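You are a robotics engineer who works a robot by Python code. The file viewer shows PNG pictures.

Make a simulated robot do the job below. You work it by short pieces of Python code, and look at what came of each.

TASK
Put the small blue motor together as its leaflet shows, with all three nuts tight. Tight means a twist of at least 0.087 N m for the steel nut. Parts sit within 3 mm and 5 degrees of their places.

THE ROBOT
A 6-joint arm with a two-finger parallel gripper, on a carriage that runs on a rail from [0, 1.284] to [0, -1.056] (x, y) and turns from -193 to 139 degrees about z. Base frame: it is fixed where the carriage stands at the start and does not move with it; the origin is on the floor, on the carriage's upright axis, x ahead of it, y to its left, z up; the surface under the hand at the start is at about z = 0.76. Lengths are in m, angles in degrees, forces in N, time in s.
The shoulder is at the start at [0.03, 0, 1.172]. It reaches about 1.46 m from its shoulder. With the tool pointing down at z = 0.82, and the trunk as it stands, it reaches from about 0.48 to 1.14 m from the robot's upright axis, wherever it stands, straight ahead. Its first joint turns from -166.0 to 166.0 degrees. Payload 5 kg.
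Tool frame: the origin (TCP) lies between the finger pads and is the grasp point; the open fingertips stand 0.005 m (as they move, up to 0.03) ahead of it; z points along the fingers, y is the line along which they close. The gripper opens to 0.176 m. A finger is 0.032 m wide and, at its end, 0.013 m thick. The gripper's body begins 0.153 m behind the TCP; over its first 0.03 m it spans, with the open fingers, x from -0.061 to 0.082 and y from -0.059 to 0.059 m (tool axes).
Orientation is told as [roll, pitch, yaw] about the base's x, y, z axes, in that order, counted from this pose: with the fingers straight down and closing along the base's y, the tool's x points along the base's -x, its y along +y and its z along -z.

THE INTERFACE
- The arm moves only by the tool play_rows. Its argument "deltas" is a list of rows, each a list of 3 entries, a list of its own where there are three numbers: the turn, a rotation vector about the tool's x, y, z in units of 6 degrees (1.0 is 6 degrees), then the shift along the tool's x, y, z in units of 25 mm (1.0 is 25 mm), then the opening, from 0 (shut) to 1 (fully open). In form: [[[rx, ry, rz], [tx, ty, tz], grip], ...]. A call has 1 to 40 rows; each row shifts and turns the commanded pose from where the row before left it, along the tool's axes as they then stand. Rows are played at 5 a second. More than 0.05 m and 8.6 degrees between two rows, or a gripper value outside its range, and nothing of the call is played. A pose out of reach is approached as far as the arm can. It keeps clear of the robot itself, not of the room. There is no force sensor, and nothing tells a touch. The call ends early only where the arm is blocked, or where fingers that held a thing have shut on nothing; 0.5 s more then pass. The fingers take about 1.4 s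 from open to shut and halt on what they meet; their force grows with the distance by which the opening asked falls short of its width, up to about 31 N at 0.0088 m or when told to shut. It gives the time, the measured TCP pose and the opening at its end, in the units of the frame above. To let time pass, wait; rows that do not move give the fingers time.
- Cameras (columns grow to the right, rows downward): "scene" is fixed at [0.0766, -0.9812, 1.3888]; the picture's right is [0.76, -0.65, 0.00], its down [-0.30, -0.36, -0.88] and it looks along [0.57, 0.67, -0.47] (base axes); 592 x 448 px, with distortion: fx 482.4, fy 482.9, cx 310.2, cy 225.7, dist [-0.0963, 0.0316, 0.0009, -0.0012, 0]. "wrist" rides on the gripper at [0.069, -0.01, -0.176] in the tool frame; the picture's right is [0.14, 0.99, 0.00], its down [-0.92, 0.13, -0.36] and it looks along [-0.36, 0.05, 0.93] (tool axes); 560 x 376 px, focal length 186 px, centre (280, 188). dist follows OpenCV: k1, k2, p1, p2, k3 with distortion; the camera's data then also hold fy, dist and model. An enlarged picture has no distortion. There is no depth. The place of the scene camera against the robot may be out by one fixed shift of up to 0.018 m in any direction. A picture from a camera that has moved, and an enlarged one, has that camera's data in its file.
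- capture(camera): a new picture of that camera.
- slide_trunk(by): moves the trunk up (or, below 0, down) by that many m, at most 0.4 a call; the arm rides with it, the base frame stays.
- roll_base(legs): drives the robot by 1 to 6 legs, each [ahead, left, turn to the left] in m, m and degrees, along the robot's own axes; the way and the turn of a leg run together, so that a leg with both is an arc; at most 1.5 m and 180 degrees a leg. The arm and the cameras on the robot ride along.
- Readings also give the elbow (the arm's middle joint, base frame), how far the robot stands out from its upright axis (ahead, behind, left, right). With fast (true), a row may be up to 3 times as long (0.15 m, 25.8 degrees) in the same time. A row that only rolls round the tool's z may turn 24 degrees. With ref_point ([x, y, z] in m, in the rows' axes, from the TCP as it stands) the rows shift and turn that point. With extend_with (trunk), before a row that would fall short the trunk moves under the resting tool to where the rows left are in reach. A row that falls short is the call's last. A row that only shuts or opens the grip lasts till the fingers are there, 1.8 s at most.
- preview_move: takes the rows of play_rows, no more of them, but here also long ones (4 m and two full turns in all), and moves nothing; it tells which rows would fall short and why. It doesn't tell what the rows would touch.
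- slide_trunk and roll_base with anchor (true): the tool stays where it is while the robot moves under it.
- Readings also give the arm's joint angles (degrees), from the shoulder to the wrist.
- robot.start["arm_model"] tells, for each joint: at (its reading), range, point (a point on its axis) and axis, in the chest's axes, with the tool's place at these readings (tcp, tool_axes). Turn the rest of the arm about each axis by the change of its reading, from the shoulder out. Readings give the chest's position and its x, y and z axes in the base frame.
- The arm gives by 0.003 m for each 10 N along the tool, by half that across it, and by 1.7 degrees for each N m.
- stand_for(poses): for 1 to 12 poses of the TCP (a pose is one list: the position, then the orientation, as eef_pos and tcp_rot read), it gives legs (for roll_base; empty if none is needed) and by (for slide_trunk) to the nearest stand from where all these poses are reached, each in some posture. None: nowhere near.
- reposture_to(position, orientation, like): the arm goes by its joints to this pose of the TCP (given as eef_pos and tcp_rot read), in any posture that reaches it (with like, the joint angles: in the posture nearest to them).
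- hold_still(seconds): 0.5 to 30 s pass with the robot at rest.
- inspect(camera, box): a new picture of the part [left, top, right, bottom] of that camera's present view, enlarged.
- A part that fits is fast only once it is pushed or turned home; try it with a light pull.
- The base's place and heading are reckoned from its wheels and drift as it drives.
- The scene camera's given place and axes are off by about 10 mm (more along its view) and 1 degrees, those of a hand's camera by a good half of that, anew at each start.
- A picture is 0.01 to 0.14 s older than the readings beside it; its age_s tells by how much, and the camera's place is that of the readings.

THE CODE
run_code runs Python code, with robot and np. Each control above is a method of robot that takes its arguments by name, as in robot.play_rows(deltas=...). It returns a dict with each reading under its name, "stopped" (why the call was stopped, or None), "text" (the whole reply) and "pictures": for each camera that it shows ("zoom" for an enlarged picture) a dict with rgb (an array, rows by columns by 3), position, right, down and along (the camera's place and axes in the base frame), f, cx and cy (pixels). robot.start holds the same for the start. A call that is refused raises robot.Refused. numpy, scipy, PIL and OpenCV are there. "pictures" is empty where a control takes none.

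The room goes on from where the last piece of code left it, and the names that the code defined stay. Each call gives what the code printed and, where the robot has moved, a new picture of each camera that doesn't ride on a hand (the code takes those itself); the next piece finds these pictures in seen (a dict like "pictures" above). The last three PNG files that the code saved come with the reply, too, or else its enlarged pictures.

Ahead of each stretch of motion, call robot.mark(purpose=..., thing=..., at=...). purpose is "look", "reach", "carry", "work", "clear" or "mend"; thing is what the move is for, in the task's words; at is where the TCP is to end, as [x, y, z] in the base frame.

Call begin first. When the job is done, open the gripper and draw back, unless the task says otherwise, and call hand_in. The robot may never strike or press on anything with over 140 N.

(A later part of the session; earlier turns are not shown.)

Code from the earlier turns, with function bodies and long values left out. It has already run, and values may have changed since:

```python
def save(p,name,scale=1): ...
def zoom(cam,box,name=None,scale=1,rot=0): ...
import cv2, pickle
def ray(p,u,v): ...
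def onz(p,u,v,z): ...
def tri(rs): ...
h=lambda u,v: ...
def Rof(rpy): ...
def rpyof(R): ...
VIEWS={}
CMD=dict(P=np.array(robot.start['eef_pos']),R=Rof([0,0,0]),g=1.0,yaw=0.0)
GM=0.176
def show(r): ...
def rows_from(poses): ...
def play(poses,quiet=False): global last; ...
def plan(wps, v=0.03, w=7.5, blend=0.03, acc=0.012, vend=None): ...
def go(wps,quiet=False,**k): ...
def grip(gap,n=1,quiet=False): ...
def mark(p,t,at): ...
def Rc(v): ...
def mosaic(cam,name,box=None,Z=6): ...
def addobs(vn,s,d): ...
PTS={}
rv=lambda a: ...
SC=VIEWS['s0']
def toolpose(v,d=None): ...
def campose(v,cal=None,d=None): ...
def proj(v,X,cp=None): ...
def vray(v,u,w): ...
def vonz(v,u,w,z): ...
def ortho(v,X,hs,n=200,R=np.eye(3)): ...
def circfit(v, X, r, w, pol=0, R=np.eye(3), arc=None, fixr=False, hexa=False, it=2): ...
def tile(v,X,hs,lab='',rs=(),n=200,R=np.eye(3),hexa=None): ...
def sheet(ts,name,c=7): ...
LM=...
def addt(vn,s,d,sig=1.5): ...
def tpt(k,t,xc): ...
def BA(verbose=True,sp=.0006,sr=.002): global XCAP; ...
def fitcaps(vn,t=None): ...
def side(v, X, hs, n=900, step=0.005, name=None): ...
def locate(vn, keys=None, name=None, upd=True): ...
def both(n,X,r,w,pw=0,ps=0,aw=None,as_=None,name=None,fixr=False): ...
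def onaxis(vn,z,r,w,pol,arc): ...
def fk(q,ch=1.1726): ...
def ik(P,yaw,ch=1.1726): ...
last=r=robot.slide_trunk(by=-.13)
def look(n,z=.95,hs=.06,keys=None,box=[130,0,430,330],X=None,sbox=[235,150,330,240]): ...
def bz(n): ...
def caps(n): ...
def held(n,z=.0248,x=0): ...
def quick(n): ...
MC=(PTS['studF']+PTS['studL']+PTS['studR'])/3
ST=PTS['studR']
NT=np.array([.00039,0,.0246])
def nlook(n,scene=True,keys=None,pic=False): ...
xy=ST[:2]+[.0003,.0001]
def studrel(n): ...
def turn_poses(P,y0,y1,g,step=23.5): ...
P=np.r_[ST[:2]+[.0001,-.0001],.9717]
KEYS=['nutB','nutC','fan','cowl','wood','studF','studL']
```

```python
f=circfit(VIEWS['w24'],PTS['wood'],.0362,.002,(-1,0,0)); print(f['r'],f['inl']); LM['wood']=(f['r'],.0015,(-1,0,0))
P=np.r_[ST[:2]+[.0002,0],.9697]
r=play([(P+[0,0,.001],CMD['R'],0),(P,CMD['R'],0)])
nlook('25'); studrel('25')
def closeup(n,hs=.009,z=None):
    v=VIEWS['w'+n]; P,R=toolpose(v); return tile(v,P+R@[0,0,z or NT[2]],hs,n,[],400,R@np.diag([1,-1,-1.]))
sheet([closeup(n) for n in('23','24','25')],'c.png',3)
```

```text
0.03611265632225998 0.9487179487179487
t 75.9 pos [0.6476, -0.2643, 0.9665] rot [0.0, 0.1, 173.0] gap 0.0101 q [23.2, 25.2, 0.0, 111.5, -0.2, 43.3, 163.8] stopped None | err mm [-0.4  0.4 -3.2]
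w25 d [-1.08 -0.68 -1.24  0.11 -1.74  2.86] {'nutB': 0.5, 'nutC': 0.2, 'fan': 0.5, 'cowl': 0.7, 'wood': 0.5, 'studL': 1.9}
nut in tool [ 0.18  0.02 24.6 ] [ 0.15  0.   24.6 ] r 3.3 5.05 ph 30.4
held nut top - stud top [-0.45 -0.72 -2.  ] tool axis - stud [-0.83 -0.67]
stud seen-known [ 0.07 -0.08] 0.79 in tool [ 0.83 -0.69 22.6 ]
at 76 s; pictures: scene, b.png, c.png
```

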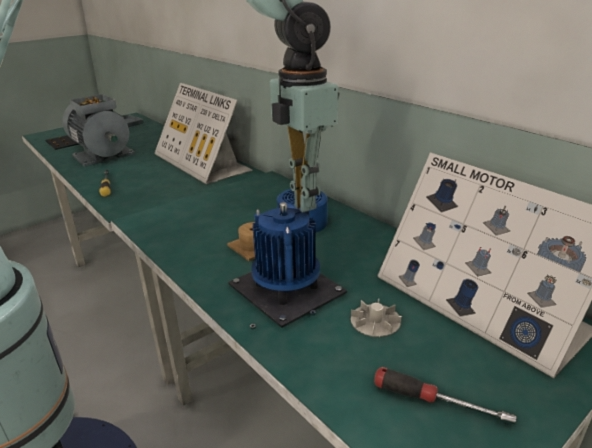

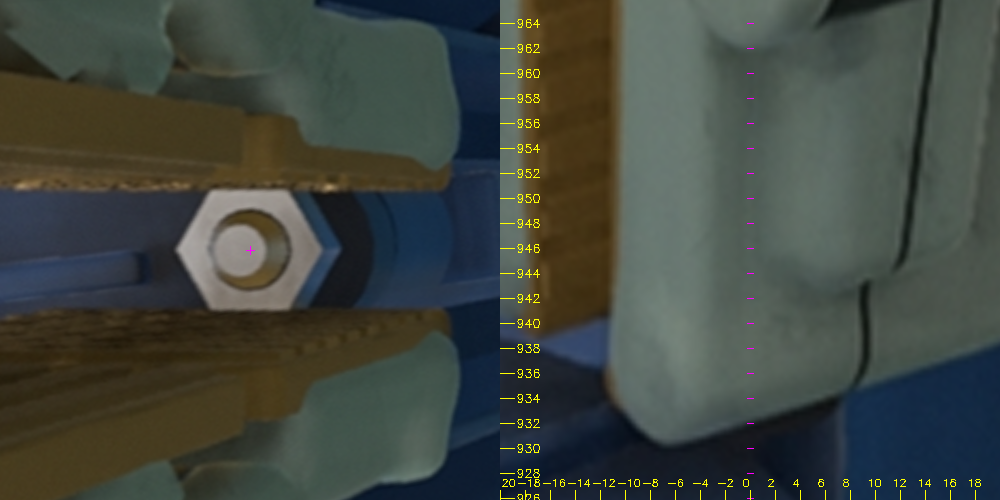

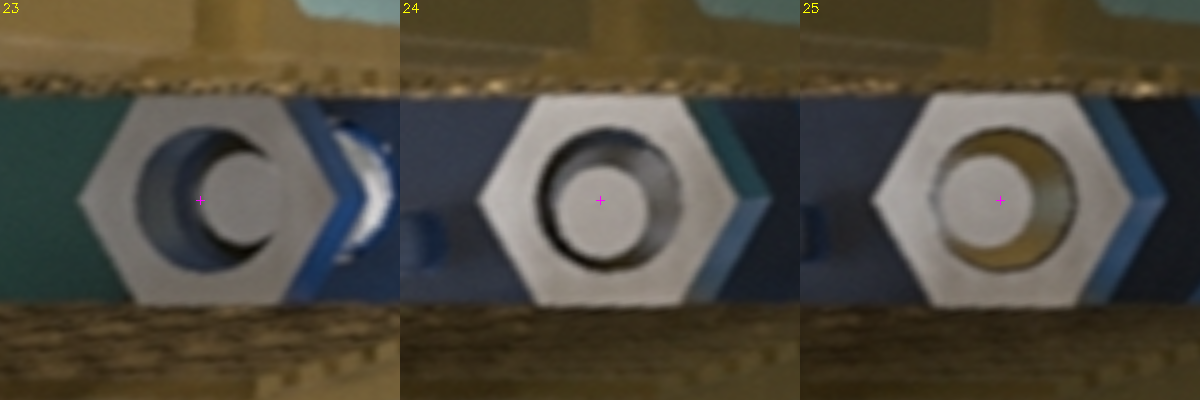

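```python
P=P-[0,0,.0015]
r=play([(P+[0,0,.0007],CMD['R'],0),(P,CMD['R'],0)])
K2=['nutC','fan','cowl','wood','studR']
nlook('26',keys=K2)
for n in('24','25','26'):
    locate('w'+n,K2,upd=False); p,R=toolpose(VIEWS['w'+n]); print(n,np.round(1e3*(p+R@NT-ST),2))
sheet([closeup(n) for n in('24','25','26')],'c.png',3)
```

```text
t 76.3 pos [0.6475, -0.2642, 0.9665] rot [0.3, 0.0, 173.1] gap 0.0101 q [23.1, 25.1, 0.0, 111.6, -0.4, 43.2, 164.1] stopped None | err mm [-0.5  0.5 -1.7]
w26 d [-0.26  0.14  0.22 -4.97  2.45  3.19] {'nutC': 0.3, 'fan': 0.2, 'wood': 0.2, 'studR': 0.1}
nut in tool [ 0.15  0.03 24.6 ] [ 0.15  0.01 24.6 ] r 3.31 5.06 ph 30.2
held nut top - stud top [ 0.27 -0.03 -2.04] tool axis - stud [-0.12  0.02]
w24 d [ 0.19  0.76 -0.52 -5.2   2.93  3.75] {'nutC': 0.2, 'fan': 0.2, 'cowl': 0.2, 'wood': 0.5, 'studR': 0.2}
24 [0.6  0.49 0.72]
w25 d [-0.26  0.04 -1.21 -2.06  1.87  3.43] {'nutC': 0.3, 'fan': 0.2, 'cowl': 0.1, 'wood': 0.5, 'studR': 0.1}
25 [ 0.28 -0.05 -1.97]
w26 d [-0.25  0.13  0.23 -4.94  2.48  3.19] {'nutC': 0.3, 'fan': 0.2, 'wood': 0.2, 'studR': 0.1}
26 [ 0.27 -0.03 -2.03]
at 76 s; pictures: scene, b.png, c.png
```

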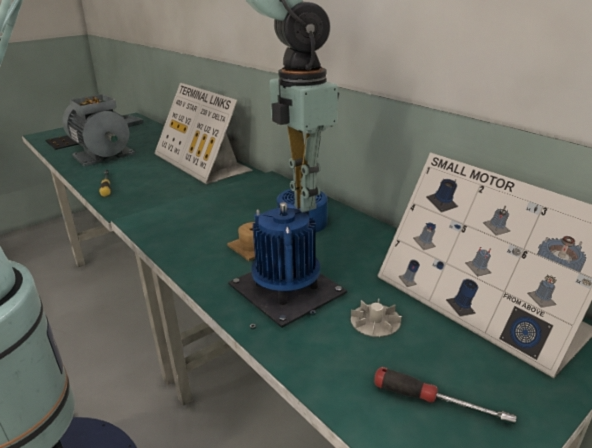

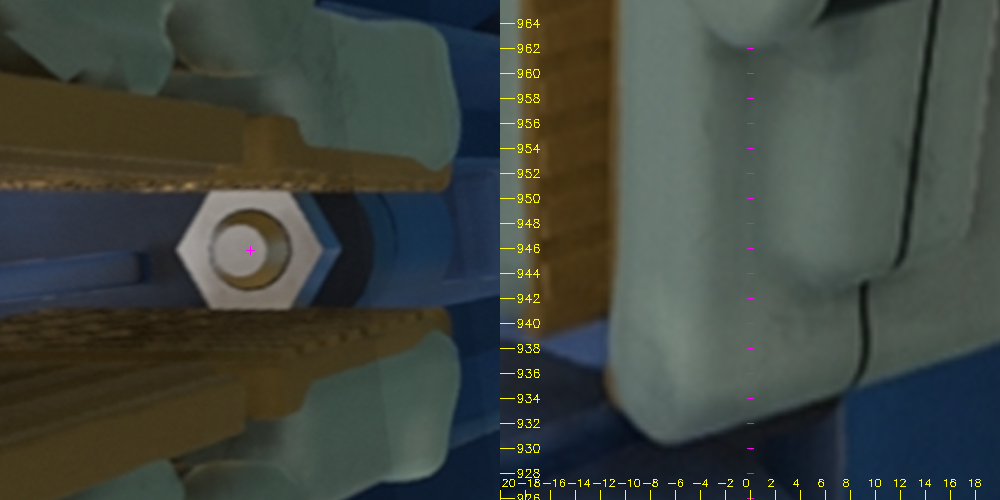

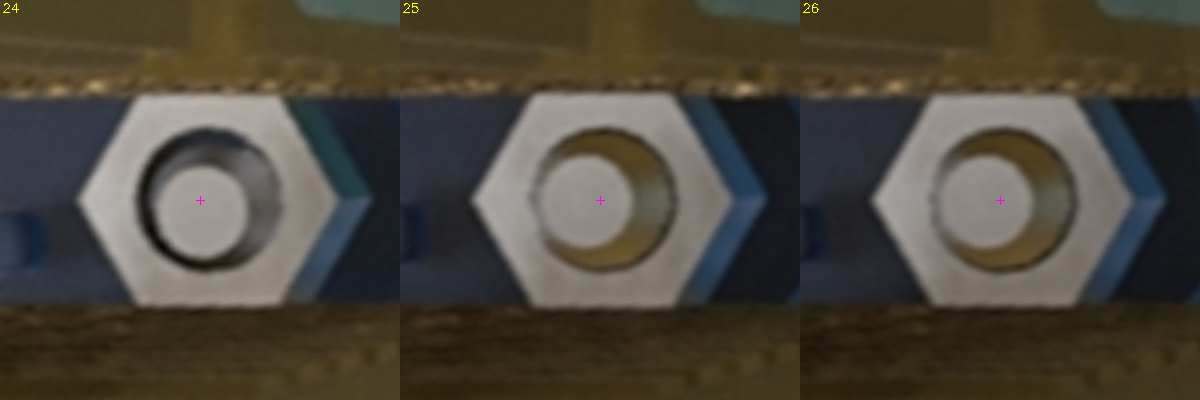

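```python
ts=[]
for a,n in((0,'s21'),(120,'s21'),(240,'s21')):
    X=np.r_[MC[:2]+.046*np.array([np.cos(np.radians(a)),np.sin(np.radians(a))]),.937]; ts.append(side(VIEWS[n],X,.012,500,.001))
for a,n in((120,'w21'),(240,'w21'),(0,'w26')):
    X=np.r_[MC[:2]+.046*np.array([np.cos(np.radians(a)),np.sin(np.radians(a))]),.935]; ts.append(tile(VIEWS[n],X,.012,'',[],500))
sheet(ts,'a.png',3)
Y2,t2=both('21',np.r_[PTS['studF'][:2],.935],.0075,.001,0,0); print(PTS['studF'])
print(caps('21')); P_,R=toolpose(VIEWS['w21']); side(VIEWS['s21'],P_+R@[.0155,0,.025],.02,800,.001,'b.png'); print(P_)
```

```text
[ 0.5605 -0.3153  0.9347] off axis mm [-29.24 -50.53] miss 0.04 r 7.51 7.59 inl 0.88 0.69
[ 0.5607 -0.315   0.9458]
(0.0101, [[16.86, 22.9, -17.66], [16.86, -22.43, -17.69]])
[ 0.6472 -0.2656  0.9812]
at 76 s; pictures: a.png, b.png
```

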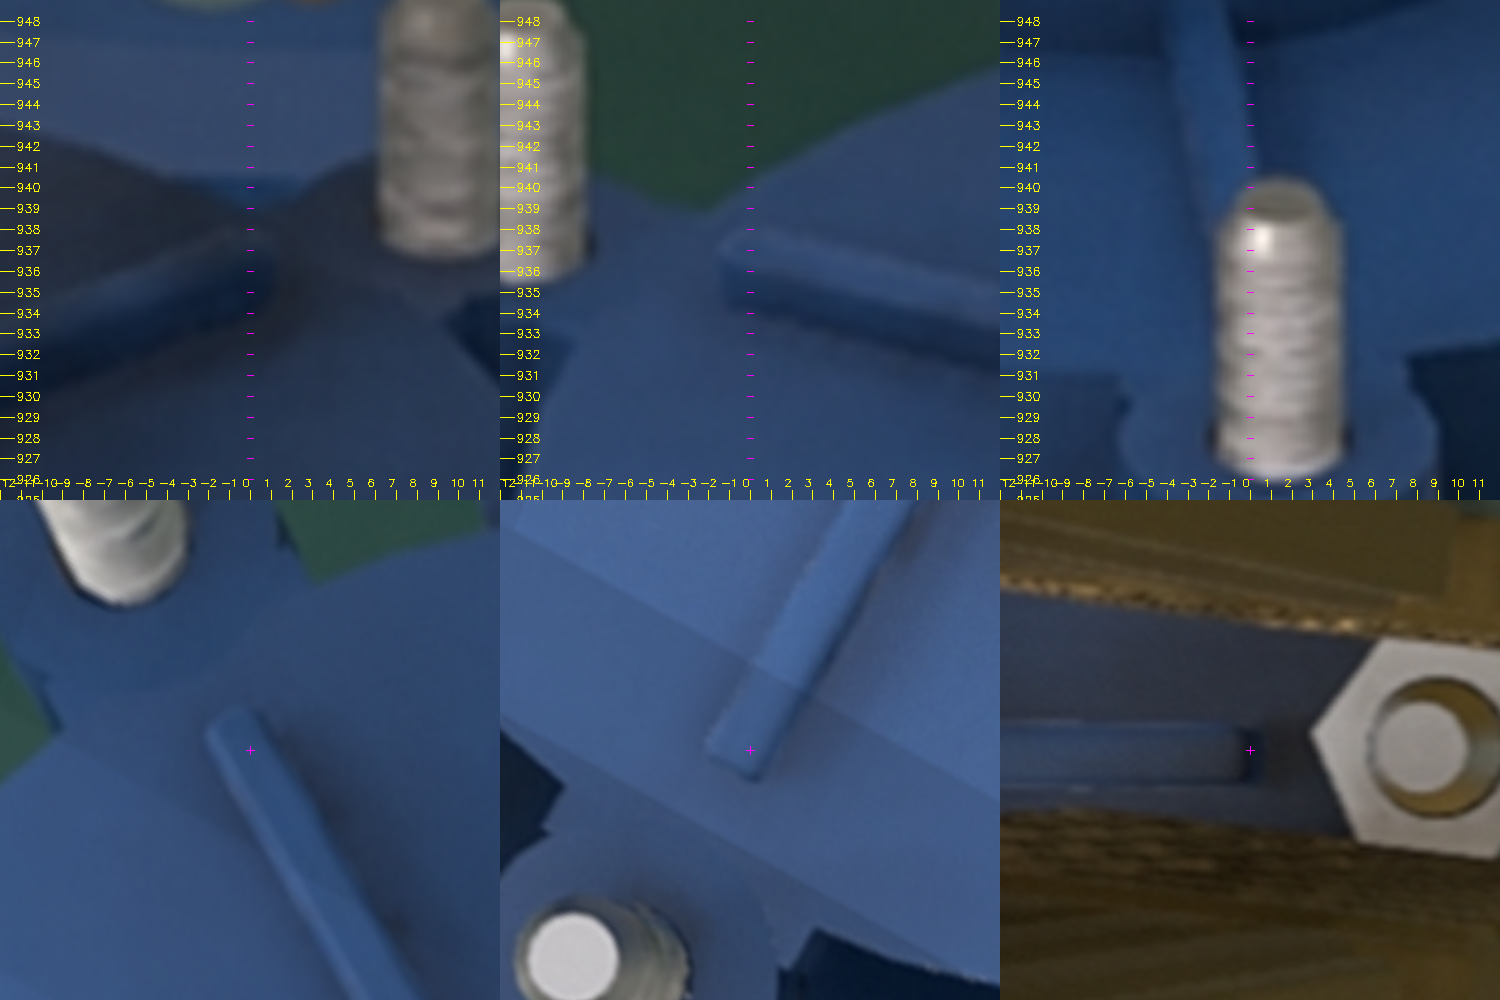

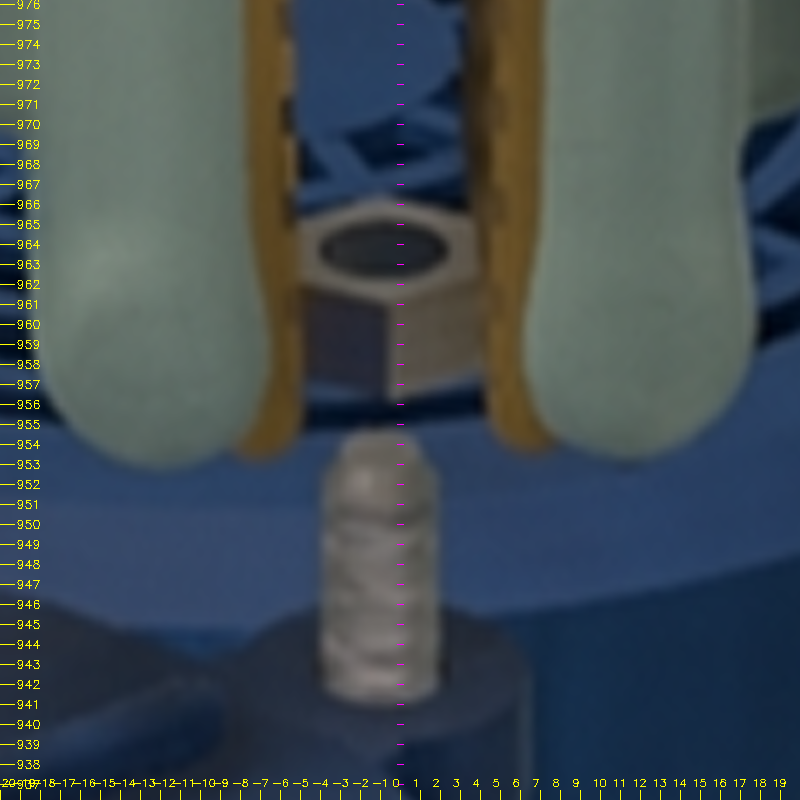

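```python
def back(z,y1,xy,g=.017):
    # open, turn back, shut
    P0=CMD['P']; P=np.r_[xy,z+.0005]; y0=CMD['yaw']
    ps=[(P0,CMD['R'],g/GM)]+[(P,Rof([0,0,y0+7]),g/GM)]+turn_poses(P,y0+7,y1-5,g)+[(P-[0,0,.0005],Rof([0,0,y1]),g/GM)]
    r=play(ps,True); CMD['yaw']=y1; return r
def fwd(y1,step=23.5):
    P=CMD['P']; r=play(turn_poses(P,CMD['yaw'],y1,0,step)); CMD['yaw']=y1; return r
def turn_poses(P,y0,y1,g,step=23.5):
    n=int(np.ceil(abs(y1-y0)/step+.6)); w=np.ones(n); w[0]=w[-1]=.7
    return [(np.array(P,float),Rof([0,0,y]),g/GM) for y in y0+(y1-y0)*np.cumsum(w)/w.sum()]
def nstate(n,keys,full=True):
    v=mosaic('wrist','w'+n,[100,0,460,340] if full else [232,150,325,212])
    if full: locate('w'+n,keys,upd=False)
    P,R=toolpose(v); Rr=R@np.diag([1,-1,-1.]); o=campose(v)[0]
    s=circfit(v,np.r_[P[:2],ST[2]],.00204,.0008,0); best=None
    for dz in(-.001,-.003,-.005,-.0065):
        g=circfit(v,s['X']+[0,0,dz],.0054,.0009,0,Rr,hexa=True); g['sc']=g['inl']-abs(g['r']-.00505)*2e3
        if best is None or g['sc']>best['sc']: best=g
    Y,e=tri([vray(v,*best['uv']),(s['X'],np.array([0,0,1.]))]); ph=best['ph']
    print(f"{n}: TCP z {P[2]*1e3:.2f} nut top-stud top {(Y[2]-ST[2])*1e3:.2f} miss {e[0]} hex vs pads {ph-30:.1f} r {best['r']*1e3:.2f} inl {best['inl']:.2f}/{s['inl']:.2f} stud in tool",np.round(1e3*R.T@(s['X']-P),2),'gap',last['finger_gap'])
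    return dict(h=Y[2]-ST[2],ph=ph-30,z=P[2],t=tile(v,best['X'],.01,n,[best['r']],400,Rr,hexa=ph))
K1=['nutB','nutC','fan','wood','studF','studR']
a=nstate('26b',K2)
xy=ST[:2]+[.0002,0]
back(.9675,113,xy); r=grip(0); b=nstate('27',K1)
fwd(-187); c=nstate('28',K2); sheet([a['t'],b['t'],c['t']],'c.png',3)
```

```text
w26b d [-0.25  0.14  0.23 -4.95  2.49  3.18] {'nutC': 0.3, 'fan': 0.2, 'wood': 0.2, 'studR': 0.1}
26b: TCP z 968.43 nut top-stud top -3.13 miss 0.0 hex vs pads 0.1 r 5.03 inl 0.66/0.72 stud in tool [-0.24  0.05 22.57] gap 0.0101
t 81.8 pos [0.6478, -0.2652, 0.9652] rot [0.0, -0.2, 113.2] gap 0.0098 q [23.2, 25.3, 0.0, 111.5, 0.0, 43.3, -136.4] stopped None | err mm [-0.2 -0.5 -2.3]
w27 d [-0.06 -0.34 -0.42  1.58  1.29  3.53] {'nutB': 0.0, 'nutC': 0.1, 'fan': 0.1, 'studF': 0.1, 'studR': 0.1}
27: TCP z 967.08 nut top-stud top -2.13 miss 0.03 hex vs pads -0.7 r 5.02 inl 0.67/0.93 stud in tool [-0.32  0.01 21.23] gap 0.0098
t 85.6 pos [0.6489, -0.2653, 0.9636] rot [0.1, -0.1, 172.7] gap 0.0098 q [23.1, 25.3, 0.0, 111.5, -0.2, 43.2, 164.2] stopped None | err mm [ 0.9 -0.6 -3.9]
w28 d [ 0.23 -0.01 -0.86 -1.77  4.39 -0.37] {'nutC': 0.1, 'fan': 0.2, 'cowl': 0.2, 'wood': 0.7, 'studR': 0.3}
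28: TCP z 966.64 nut top-stud top -3.11 miss 0.01 hex vs pads 0.5 r 5.06 inl 0.65/0.82 stud in tool [-0.45  0.02 20.78] gap 0.0098
at 86 s; pictures: scene, c.png
```

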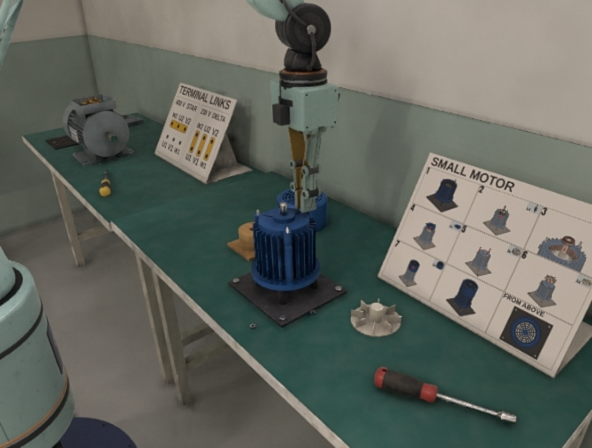

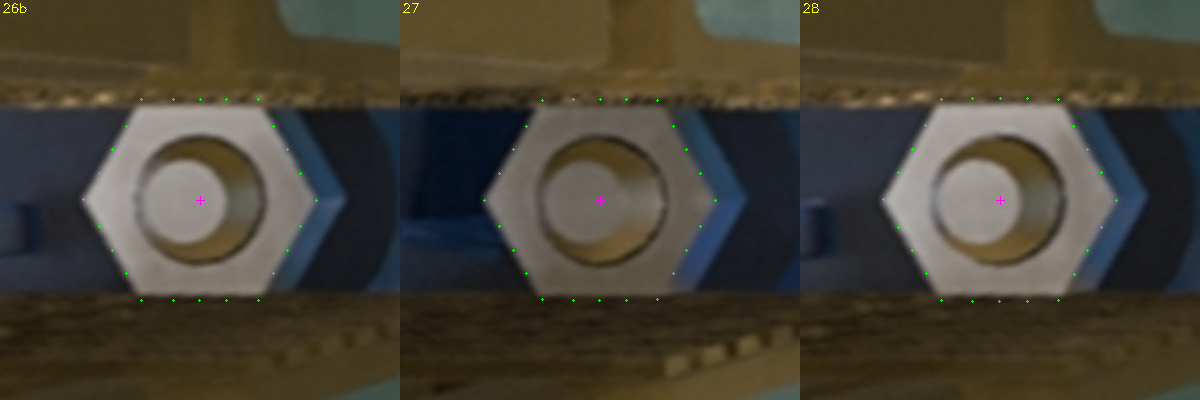

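```python
def nmeas(n):
    v=VIEWS['w'+n]; P,R=toolpose(v); Rr=R@np.diag([1,-1,-1.]); best=None
    for dz in(-.001,-.003,-.005,-.0065):
        g=circfit(v,np.r_[ST[:2],ST[2]+dz],.0054,.0009,0,Rr,hexa=True,arc=[(-56,56),(124,236)]); g['sc']=g['inl']-abs(g['r']-.00505)*2e3
        if best is None or g['sc']>best['sc']: best=g
    ss=[circfit(v,ST+Rr[:,0]*dx,.00204,.00035,(0,0,-1),Rr,arc=[(-135,135)],fixr=True,it=3) for dx in(-.0005,0,.0005)]; s=max(ss,key=lambda s:s['inl'])
    Y,e=tri([vray(v,*best['uv']),(s['X'],np.array([0,0,1.]))]); ph=best['ph']
    yaw=rpyof(R)[2]
    print(f"{n}: TCP z {P[2]*1e3:.2f} nut top-stud top {(Y[2]-ST[2])*1e3:.2f} miss {e[0]} hex vs pads {ph-30:.1f} hex world {(yaw+ph)%60:.1f} r {best['r']*1e3:.2f} inl {best['inl']:.2f}/{s['inl']:.2f} stud in tool",np.round(1e3*R.T@(s['X']-P),2),'gap',v['gap'])
    t=tile(v,best['X'],.01,n,[best['r']],400,Rr,hexa=ph); q=Rr.T@(vonz(v,*s['uv'],best['X'][2])-best['X']); cv2.circle(t,(int(200+q[0]*2e4),int(200-q[1]*2e4)),41,(255,0,0),1)
    return dict(h=Y[2]-ST[2],ph=ph-30,z=P[2],t=t,w=(yaw+ph)%60)
def nstate(n,keys):
    v=mosaic('wrist','w'+n,[100,0,460,340]); locate('w'+n,keys,upd=False); return nmeas(n)
sheet([nmeas(n)['t'] for n in('25','26','27','28')],'c.png',4)
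```

```text
25: TCP z 968.49 nut top-stud top -2.18 miss 0.01 hex vs pads 0.2 hex world 23.4 r 5.06 inl 1.00/1.00 stud in tool [ 0.06  0.02 22.63] gap 0.0101
26: TCP z 968.43 nut top-stud top -2.18 miss 0.0 hex vs pads 0.2 hex world 23.3 r 5.06 inl 1.00/1.00 stud in tool [ 0.08  0.03 22.57] gap 0.0101
27: TCP z 967.08 nut top-stud top -2.14 miss 0.0 hex vs pads -0.0 hex world 23.2 r 5.06 inl 0.89/1.00 stud in tool [-0.32  0.   21.23] gap 0.0098
28: TCP z 966.64 nut top-stud top -3.02 miss 0.0 hex vs pads 0.3 hex world 23.3 r 5.04 inl 1.00/1.00 stud in tool [-0.42  0.02 20.78] gap 0.0098
at 86 s; pictures: c.png
```

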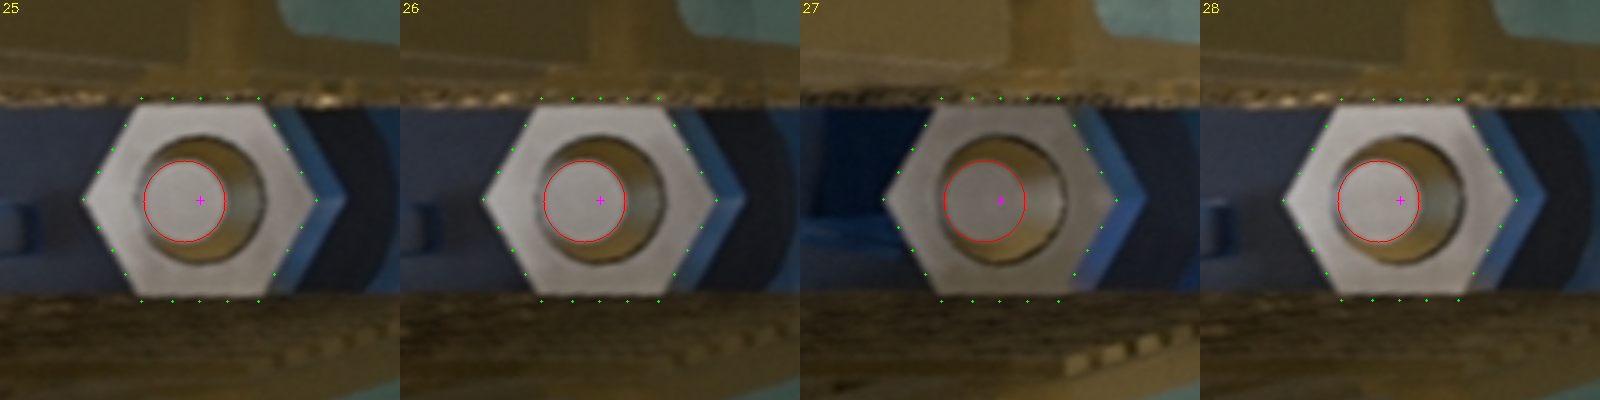

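```python
ts=[]; h0=-.00302
for i,z in enumerate((.9670,.9666,.9663)):
    back(z,113,xy); r=grip(0,quiet=True); r=fwd(-187); c=nstate(f'29{i}',K2); ts.append(c['t'])
    if r['stopped'] or abs(c['h']-h0+.00083)>.0003 or abs(c['ph'])>4: break
    h0=c['h']
sheet(ts,'c.png',3)
```

```text
t 94.8 pos [0.6469, -0.2665, 0.9644] rot [0.2, -0.1, 173.0] gap 0.0101 q [23.1, 25.4, 0.0, 111.6, -0.2, 43.1, 164.1] stopped None | err mm [-1.1 -1.8 -2.6]
w290 d [ 0.11  0.02 -0.93 -2.54  4.47  2.37] {'nutC': 0.1, 'fan': 0.2, 'cowl': 0.2, 'wood': 0.6, 'studR': 0.2}
290: TCP z 966.07 nut top-stud top -3.83 miss 0.0 hex vs pads 0.3 hex world 23.4 r 5.07 inl 0.99/1.00 stud in tool [-0.29  0.04 20.22] gap 0.0101
t 103.8 pos [0.6467, -0.2644, 0.9647] rot [0.2, -0.1, 172.8] gap 0.0098 q [23.2, 25.4, 0.0, 111.6, -0.2, 43.2, 164.1] stopped None | err mm [-1.3  0.3 -1.9]
w291 d [-0.41  0.1  -0.7  -3.26  5.44 -1.29] {'nutC': 0.2, 'fan': 0.2, 'cowl': 0.2, 'wood': 0.5, 'studR': 0.1}
291: TCP z 965.90 nut top-stud top -4.75 miss 0.0 hex vs pads 0.1 hex world 23.1 r 5.05 inl 0.99/1.00 stud in tool [ 0.26  0.03 20.04] gap 0.0098
t 112.8 pos [0.648, -0.2668, 0.9655] rot [0.2, -0.3, 172.8] gap 0.0099 q [23.2, 25.4, 0.0, 111.4, -0.3, 43.4, 164.2] stopped None | err mm [ 0.  -2.1 -0.8]
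w292 d [-0.27  0.02  0.06 -1.39  7.88 -0.71] {'nutC': 0.1, 'fan': 0.3, 'cowl': 0.2, 'wood': 0.6, 'studR': 0.3}
292: TCP z 966.36 nut top-stud top -5.51 miss 0.01 hex vs pads 0.0 hex world 23.0 r 5.07 inl 0.93/1.00 stud in tool [ 0.16 -0.01 20.5 ] gap 0.0099
at 113 s; pictures: scene, c.png
```

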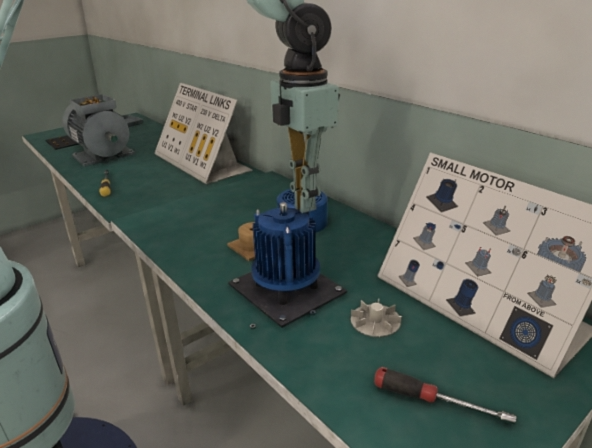

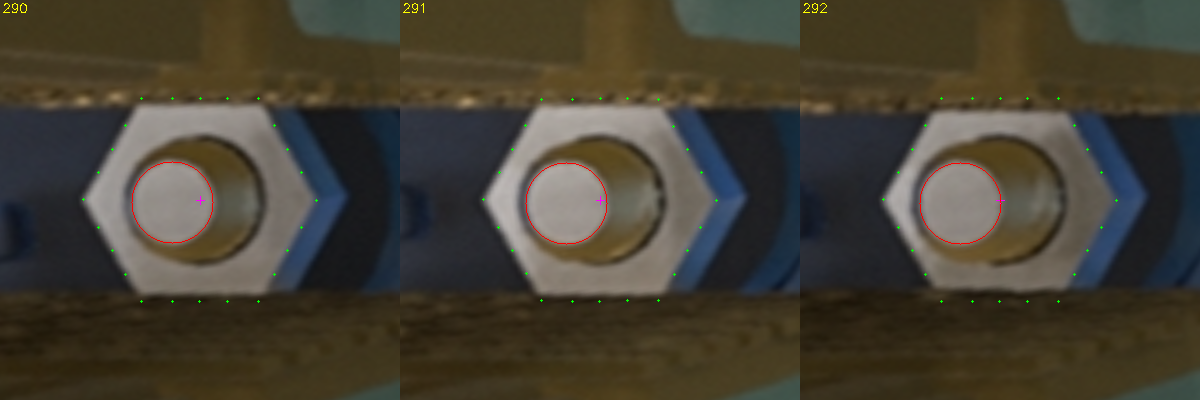

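```python
back(.9666,113,xy)
r=play([(np.r_[xy,.9655],CMD['R'],.017/GM),(np.r_[xy,.9647],CMD['R'],.017/GM)])
b=nstate('30',K1)
s=mosaic('scene','s30',[260,160,350,230]); sheet([b['t'],side(s,ST-[0,0,.005],.025,400,.002)],'c.png',2); side(s,ST-[0,0,.005],.03,900,.002,'b.png');
```

```text
t 117.7 pos [0.6498, -0.2653, 0.9639] rot [0.3, 0.0, 113.1] gap 0.0165 q [23.0, 25.4, 0.0, 111.4, -0.3, 43.4, -135.9] stopped None | err mm [ 1.8 -0.6 -0.8]
w30 d [ 1.21  0.43  1.67 -1.88  4.12  3.07] {'nutB': 0.1, 'nutC': 0.1, 'fan': 0.1, 'studF': 0.2, 'studR': 0.2}
30: TCP z 966.37 nut top-stud top -5.43 miss 0.0 hex vs pads 0.2 hex world 23.4 r 5.07 inl 0.94/1.00 stud in tool [-0.14  1.41 20.52] gap 0.0165
at 118 s; pictures: scene, c.png, b.png
```

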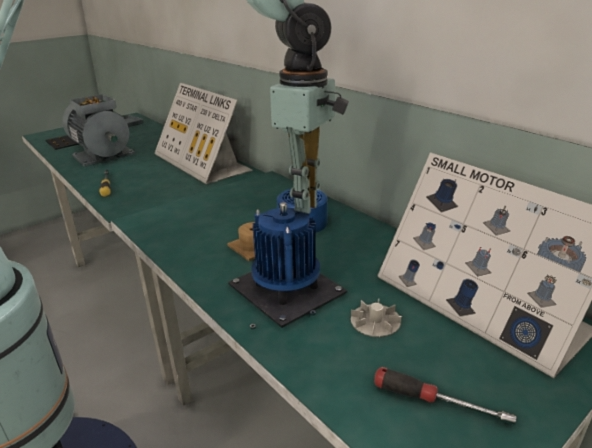

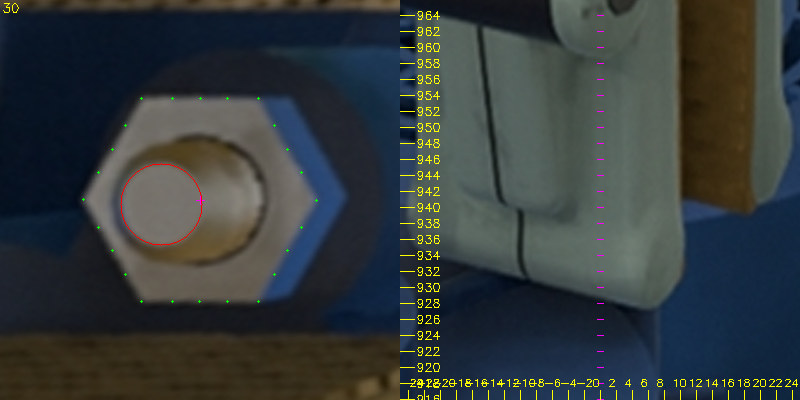

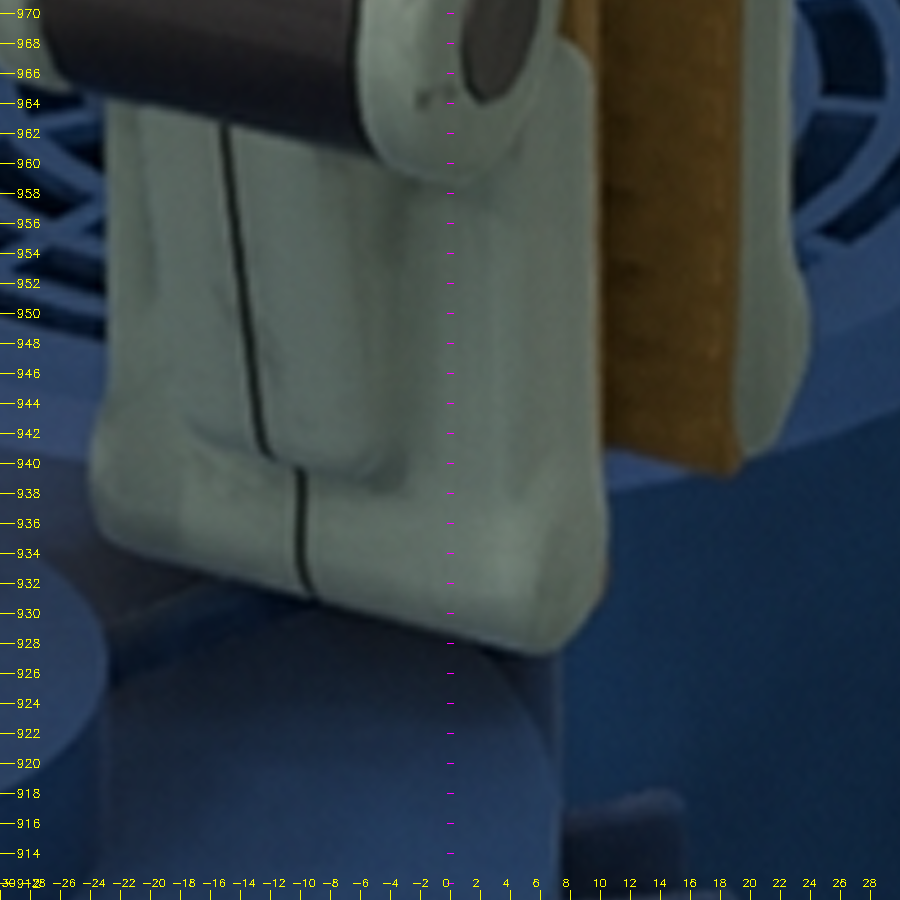

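```python
r=play([(np.r_[xy,.9662],CMD['R'],.017/GM),(np.r_[xy,.9662],CMD['R'],0)])
b=nstate('31',K1)
fwd(-47); K3=['nutB','nutC','fan','wood','cowl','studF','studL','studR']; c=nstate('32',K3); sheet([b['t'],c['t']],'c.png',2)
```

```text
t 118.6 pos [0.6486, -0.266, 0.967] rot [-0.2, -0.2, 113.2] gap 0.0055 q [23.3, 25.2, 0.0, 111.5, 0.3, 43.3, -136.7] stopped None | err mm [ 0.6 -1.3  0.8]
w31 d [-0.09 -0.41  1.72  3.93 -0.39  4.86] {'nutB': 0.1, 'nutC': 0.1, 'fan': 0.1, 'studF': 0.1}
31: TCP z 967.92 nut top-stud top -5.45 miss 0.01 hex vs pads -0.9 hex world 22.3 r 5.03 inl 0.66/1.00 stud in tool [-0.33  0.01 22.06] gap 0.0055
t 120.9 pos [0.6494, -0.2663, 0.9667] rot [-0.1, -0.6, -46.4] gap 0.0051 q [23.0, 25.2, 0.0, 111.7, -0.6, 42.7, 23.8] stopped None | err mm [ 1.4 -1.6  0.5]
w32 d [-0.64 -1.42 -2.47  1.31  0.62  2.84] {'nutC': 0.0, 'wood': 0.0, 'studL': 0.1}
32: TCP z 963.73 nut top-stud top -8.06 miss 0.49 hex vs pads 1.6 hex world 44.8 r 4.90 inl 0.50/1.00 stud in tool [ 0.24  1.24 17.87] gap 0.0051
at 121 s; pictures: scene, c.png
```

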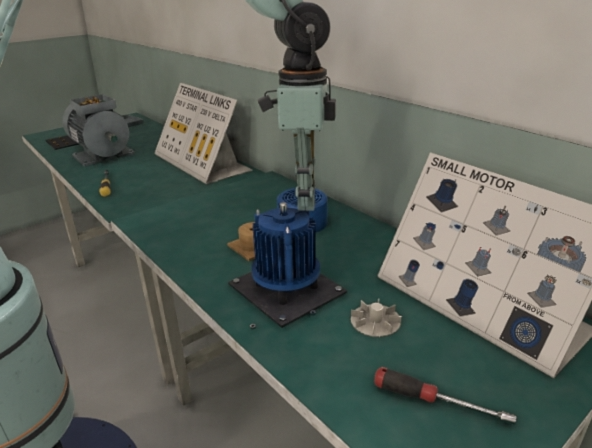

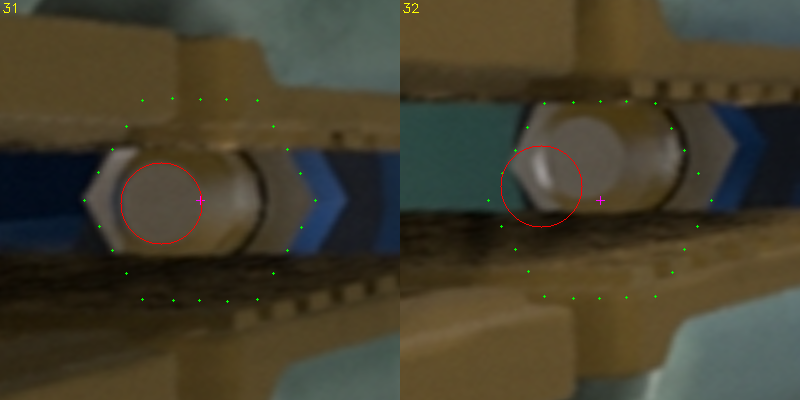

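```python
def offpose(y,z,g,off,c=None):
    R=Rof([0,0,y]); return (np.r_[(xy if c is None else c)-off*R[:2,0],z],R,g/GM)
def arc(y0,y1,z,g,off,step=7.5):
    n=int(np.ceil(abs(y1-y0)/step)); return [offpose(y,z,g,off) for y in np.linspace(y0,y1,n+1)[1:]]
OFF=.0115
mark('mend','first nut',offpose(13.4,.9646,0,OFF)[0])
ps=[(np.r_[xy,.968],CMD['R'],0),(np.r_[xy,.968],CMD['R'],.017/GM)]
for s in np.linspace(0,1,9)[1:]: ps.append(offpose(-47+60.4*s,.968-.0033*np.clip((s-.7)/.3,0,1),.017,OFF*min(1,s/.7)))
r=play(ps); CMD['yaw']=13.4
K4=['nutB','nutC','fan','wood','studF','studL']
b=nstate('33',K4); save(VIEWS['w33'],'a.png',.5); sheet([b['t']],'c.png',1)
```

```text
t 123.7 pos [0.6607, -0.2621, 0.9622] rot [-0.1, 0.0, 13.7] gap 0.0166 q [22.6, 26.1, 0.0, 110.4, -0.1, 43.4, -36.3] stopped None | err mm [ 1.5 -0.1 -2.5]
w33 d [ 0.29  0.35 -0.26 -1.43 -3.26  8.02] {'nutB': 0.2, 'nutC': 0.1, 'fan': 0.1, 'wood': 0.3, 'studF': 0.2, 'studL': 0.1}
33: TCP z 964.44 nut top-stud top -5.71 miss 0.0 hex vs pads 4.2 hex world 48.1 r 5.04 inl 1.00/1.00 stud in tool [12.08 -0.09 18.54] gap 0.0166
at 124 s; pictures: scene, a.png, c.png
```

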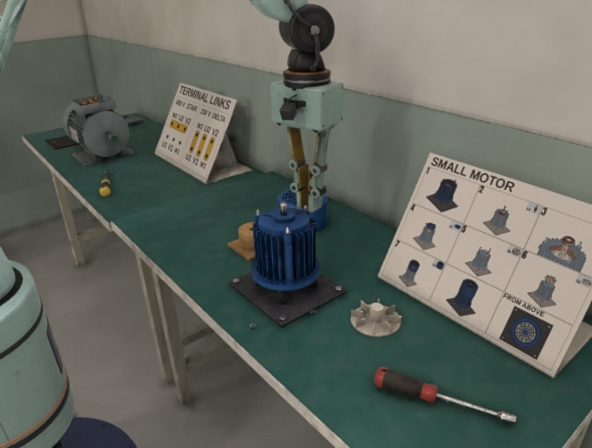

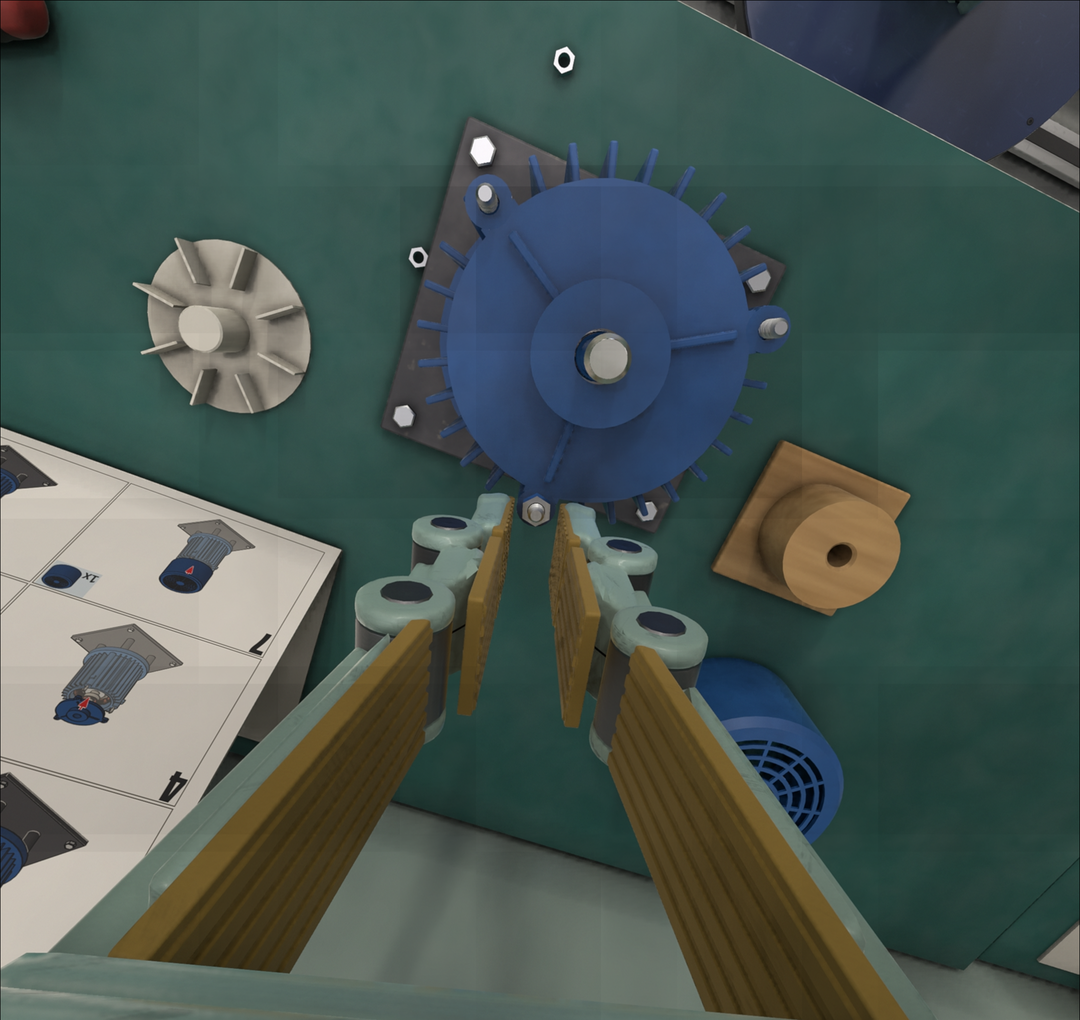

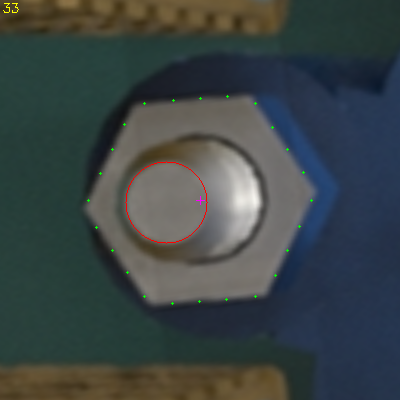

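```python
mark('work','first nut',offpose(-46.6,.964,0,OFF)[0])
r=play([offpose(13.4,.9641,0,OFF)])
if r['finger_gap']>.009:
    r=play(arc(13.4,-46.6,.9641,0,OFF)); CMD['yaw']=-46.6
    c=nstate('34',['nutB','nutC','wood','cowl','studF','studL']); save(VIEWS['w34'],'a.png',.5); sheet([c['t']],'c.png',1)
```

```text
t 124.2 pos [0.66, -0.2617, 0.9625] rot [-0.1, 0.0, 13.7] gap 0.0098 q [22.5, 26.1, 0.0, 110.4, -0.1, 43.4, -36.2] stopped None | err mm [ 0.8  0.3 -1.6]
t 126.2 pos [0.6567, -0.2753, 0.9625] rot [-0.2, -0.2, -46.4] gap 0.0098 q [23.5, 26.2, 0.0, 110.3, -0.3, 43.4, 23.2] stopped None | err mm [ 0.8 -2.3 -1.6]
w34 d [ 0.29 -0.41 -0.49 -6.39 -1.64  2.97] {'nutB': 0.3, 'wood': 0.2, 'cowl': 0.1, 'studF': 0.0, 'studL': 0.1}
34: TCP z 963.61 nut top-stud top -5.78 miss 0.01 hex vs pads -0.1 hex world 43.4 r 5.03 inl 1.00/1.00 stud in tool [12.26  0.   17.68] gap 0.0098
at 126 s; pictures: scene, a.png, c.png
```

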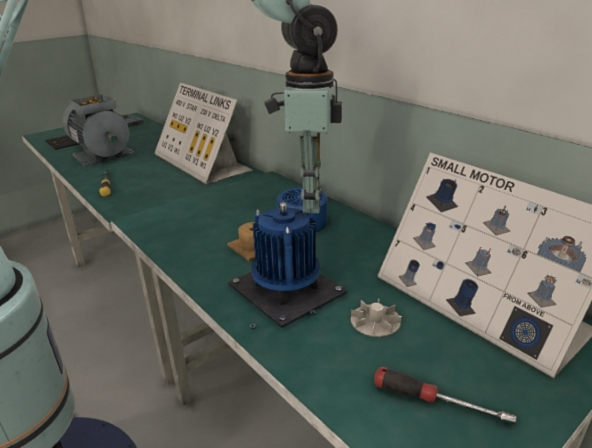

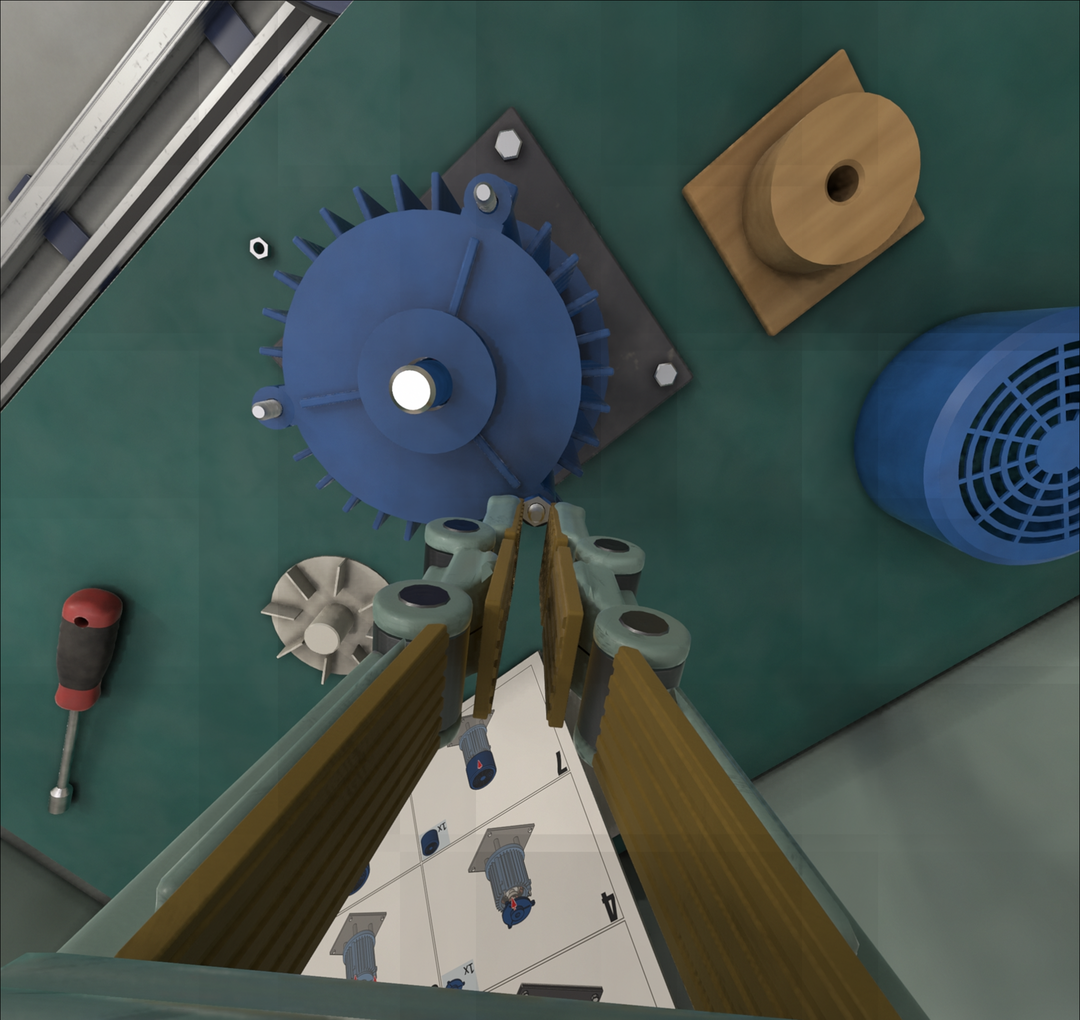

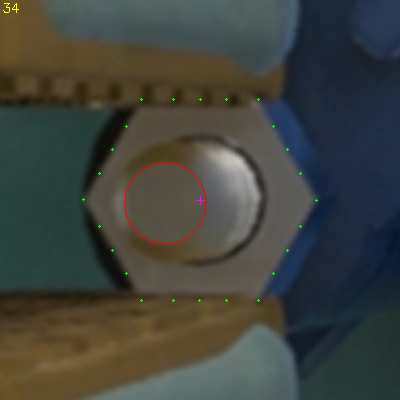

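```python
def nq(n):
    # quick state from the close view only
    v=mosaic('wrist','w'+n,[232,145,325,207]); v['d']=np.array([0,0,-.0005,0,0,0]); P,R=toolpose(v); Rr=R@np.diag([1,-1,-1.]); best=None
    for dx in(-.001,0,.001):
        for dy in(-.001,0,.001):
            g=circfit(v,ST+[dx,dy,-.0058],.0054,.0009,0,Rr,hexa=True,arc=[(-56,56),(124,236)]); g['sc']=g['inl']-abs(g['r']-.00505)*2e3
            if best is None or g['sc']>best['sc']: best=g
    v['d'][:2]=-(best['X']-ST)[:2]; return nmeas(n)
def regrip(y1,z=.9641):
    y0=CMD['yaw']; r=play([offpose(y0,z+.0006,.017,OFF)]+arc(y0,y1,z+.0008,.017,OFF,8.4),True); CMD['yaw']=y1
    return play([offpose(y1,z,0,OFF)],True)
regrip(13.4); ts=[]
for i in range(2):
    y=CMD['yaw']-30; r=play(arc(CMD['yaw'],y,.9641,0,OFF)); CMD['yaw']=y; c=nq(f'35{i}'); ts.append(c['t'])
    if abs(c['ph'])>3 or r['finger_gap']>.0105: break
sheet(ts,'c.png',3)
```

```text
t 130.9 pos [0.6599, -0.2689, 0.9619] rot [0.0, 0.0, -16.4] gap 0.01 q [23.1, 26.3, 0.0, 110.1, -0.1, 43.6, -6.6] stopped None | err mm [ 0.9 -1.  -2.2]
350: TCP z 963.60 nut top-stud top -5.94 miss 0.01 hex vs pads -0.1 hex world 13.3 r 5.06 inl 0.98/1.00 stud in tool [11.51 -0.02 17.74] gap 0.01
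t 132.0 pos [0.6552, -0.2741, 0.9625] rot [0.0, 0.0, -46.7] gap 0.01 q [23.6, 26.2, 0.0, 110.3, -0.2, 43.5, 23.3] stopped None | err mm [-0.7 -1.1 -1.6]
351: TCP z 963.60 nut top-stud top -5.91 miss 0.0 hex vs pads -0.1 hex world 43.3 r 5.05 inl 0.92/1.00 stud in tool [11.53 -0.03 17.74] gap 0.01
at 132 s; pictures: scene, c.png
```

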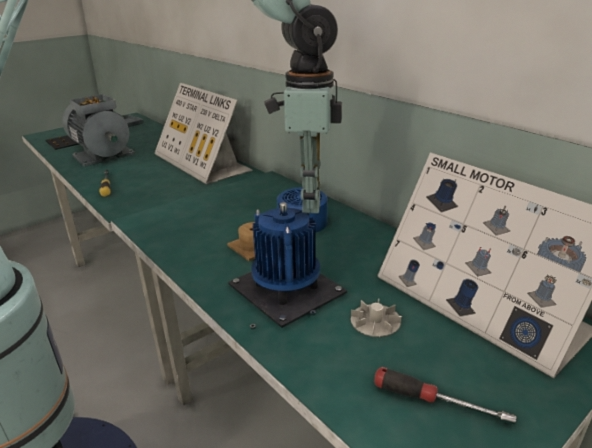

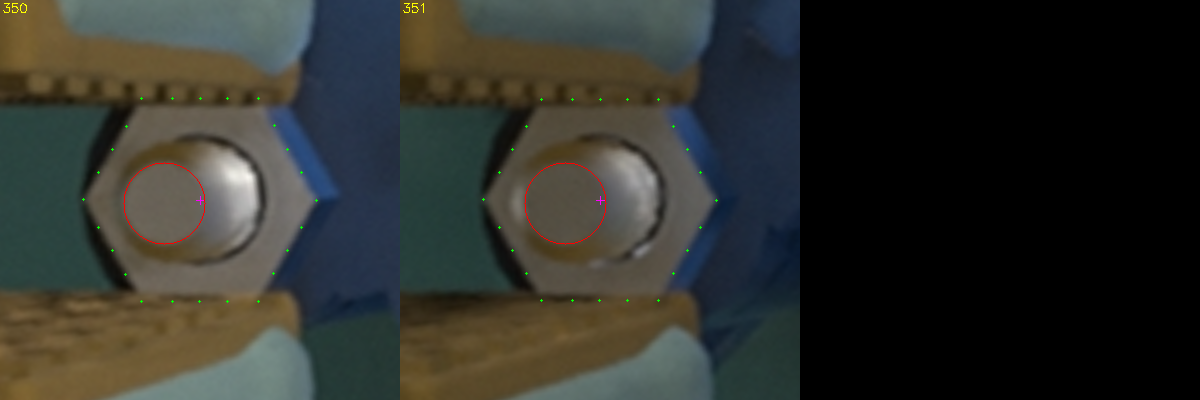

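```python
regrip(13.4); ts=[]
for i in range(3):
    y=CMD['yaw']-20; r=play(arc(CMD['yaw'],y,.9641,0,OFF)); CMD['yaw']=y; c=nq(f'36{i}'); ts.append(c['t'])
    if abs(c['ph'])>3 or r['finger_gap']>.0105: break
sheet(ts,'c.png',3)
```

```text
t 136.2 pos [0.6579, -0.2668, 0.9625] rot [0.2, 0.3, -6.6] gap 0.01 q [23.1, 26.2, 0.0, 110.2, 0.2, 43.8, -16.6] stopped None | err mm [-1.5 -0.8 -1.6]
360: TCP z 963.60 nut top-stud top -5.78 miss 0.02 hex vs pads -0.4 hex world 23.0 r 5.04 inl 0.96/1.00 stud in tool [10.71  0.01 17.74] gap 0.01
t 137.1 pos [0.6562, -0.2703, 0.9628] rot [0.1, -0.4, -26.4] gap 0.01 q [23.3, 26.0, 0.0, 110.6, 0.1, 43.0, 3.1] stopped None | err mm [-2.1 -0.5 -1.3]
361: TCP z 963.60 nut top-stud top -6.11 miss 0.02 hex vs pads -0.3 hex world 3.1 r 5.06 inl 0.92/1.00 stud in tool [10.62  0.   17.74] gap 0.01
t 138.0 pos [0.6562, -0.274, 0.9627] rot [0.2, -0.3, -46.3] gap 0.01 q [23.6, 26.1, 0.0, 110.6, 0.1, 43.2, 22.6] stopped None | err mm [ 0.3 -1.  -1.4]
362: TCP z 963.60 nut top-stud top -6.24 miss 0.02 hex vs pads -0.3 hex world 43.1 r 5.06 inl 0.91/1.00 stud in tool [10.56  0.01 17.74] gap 0.01
at 138 s; pictures: scene, c.png
```

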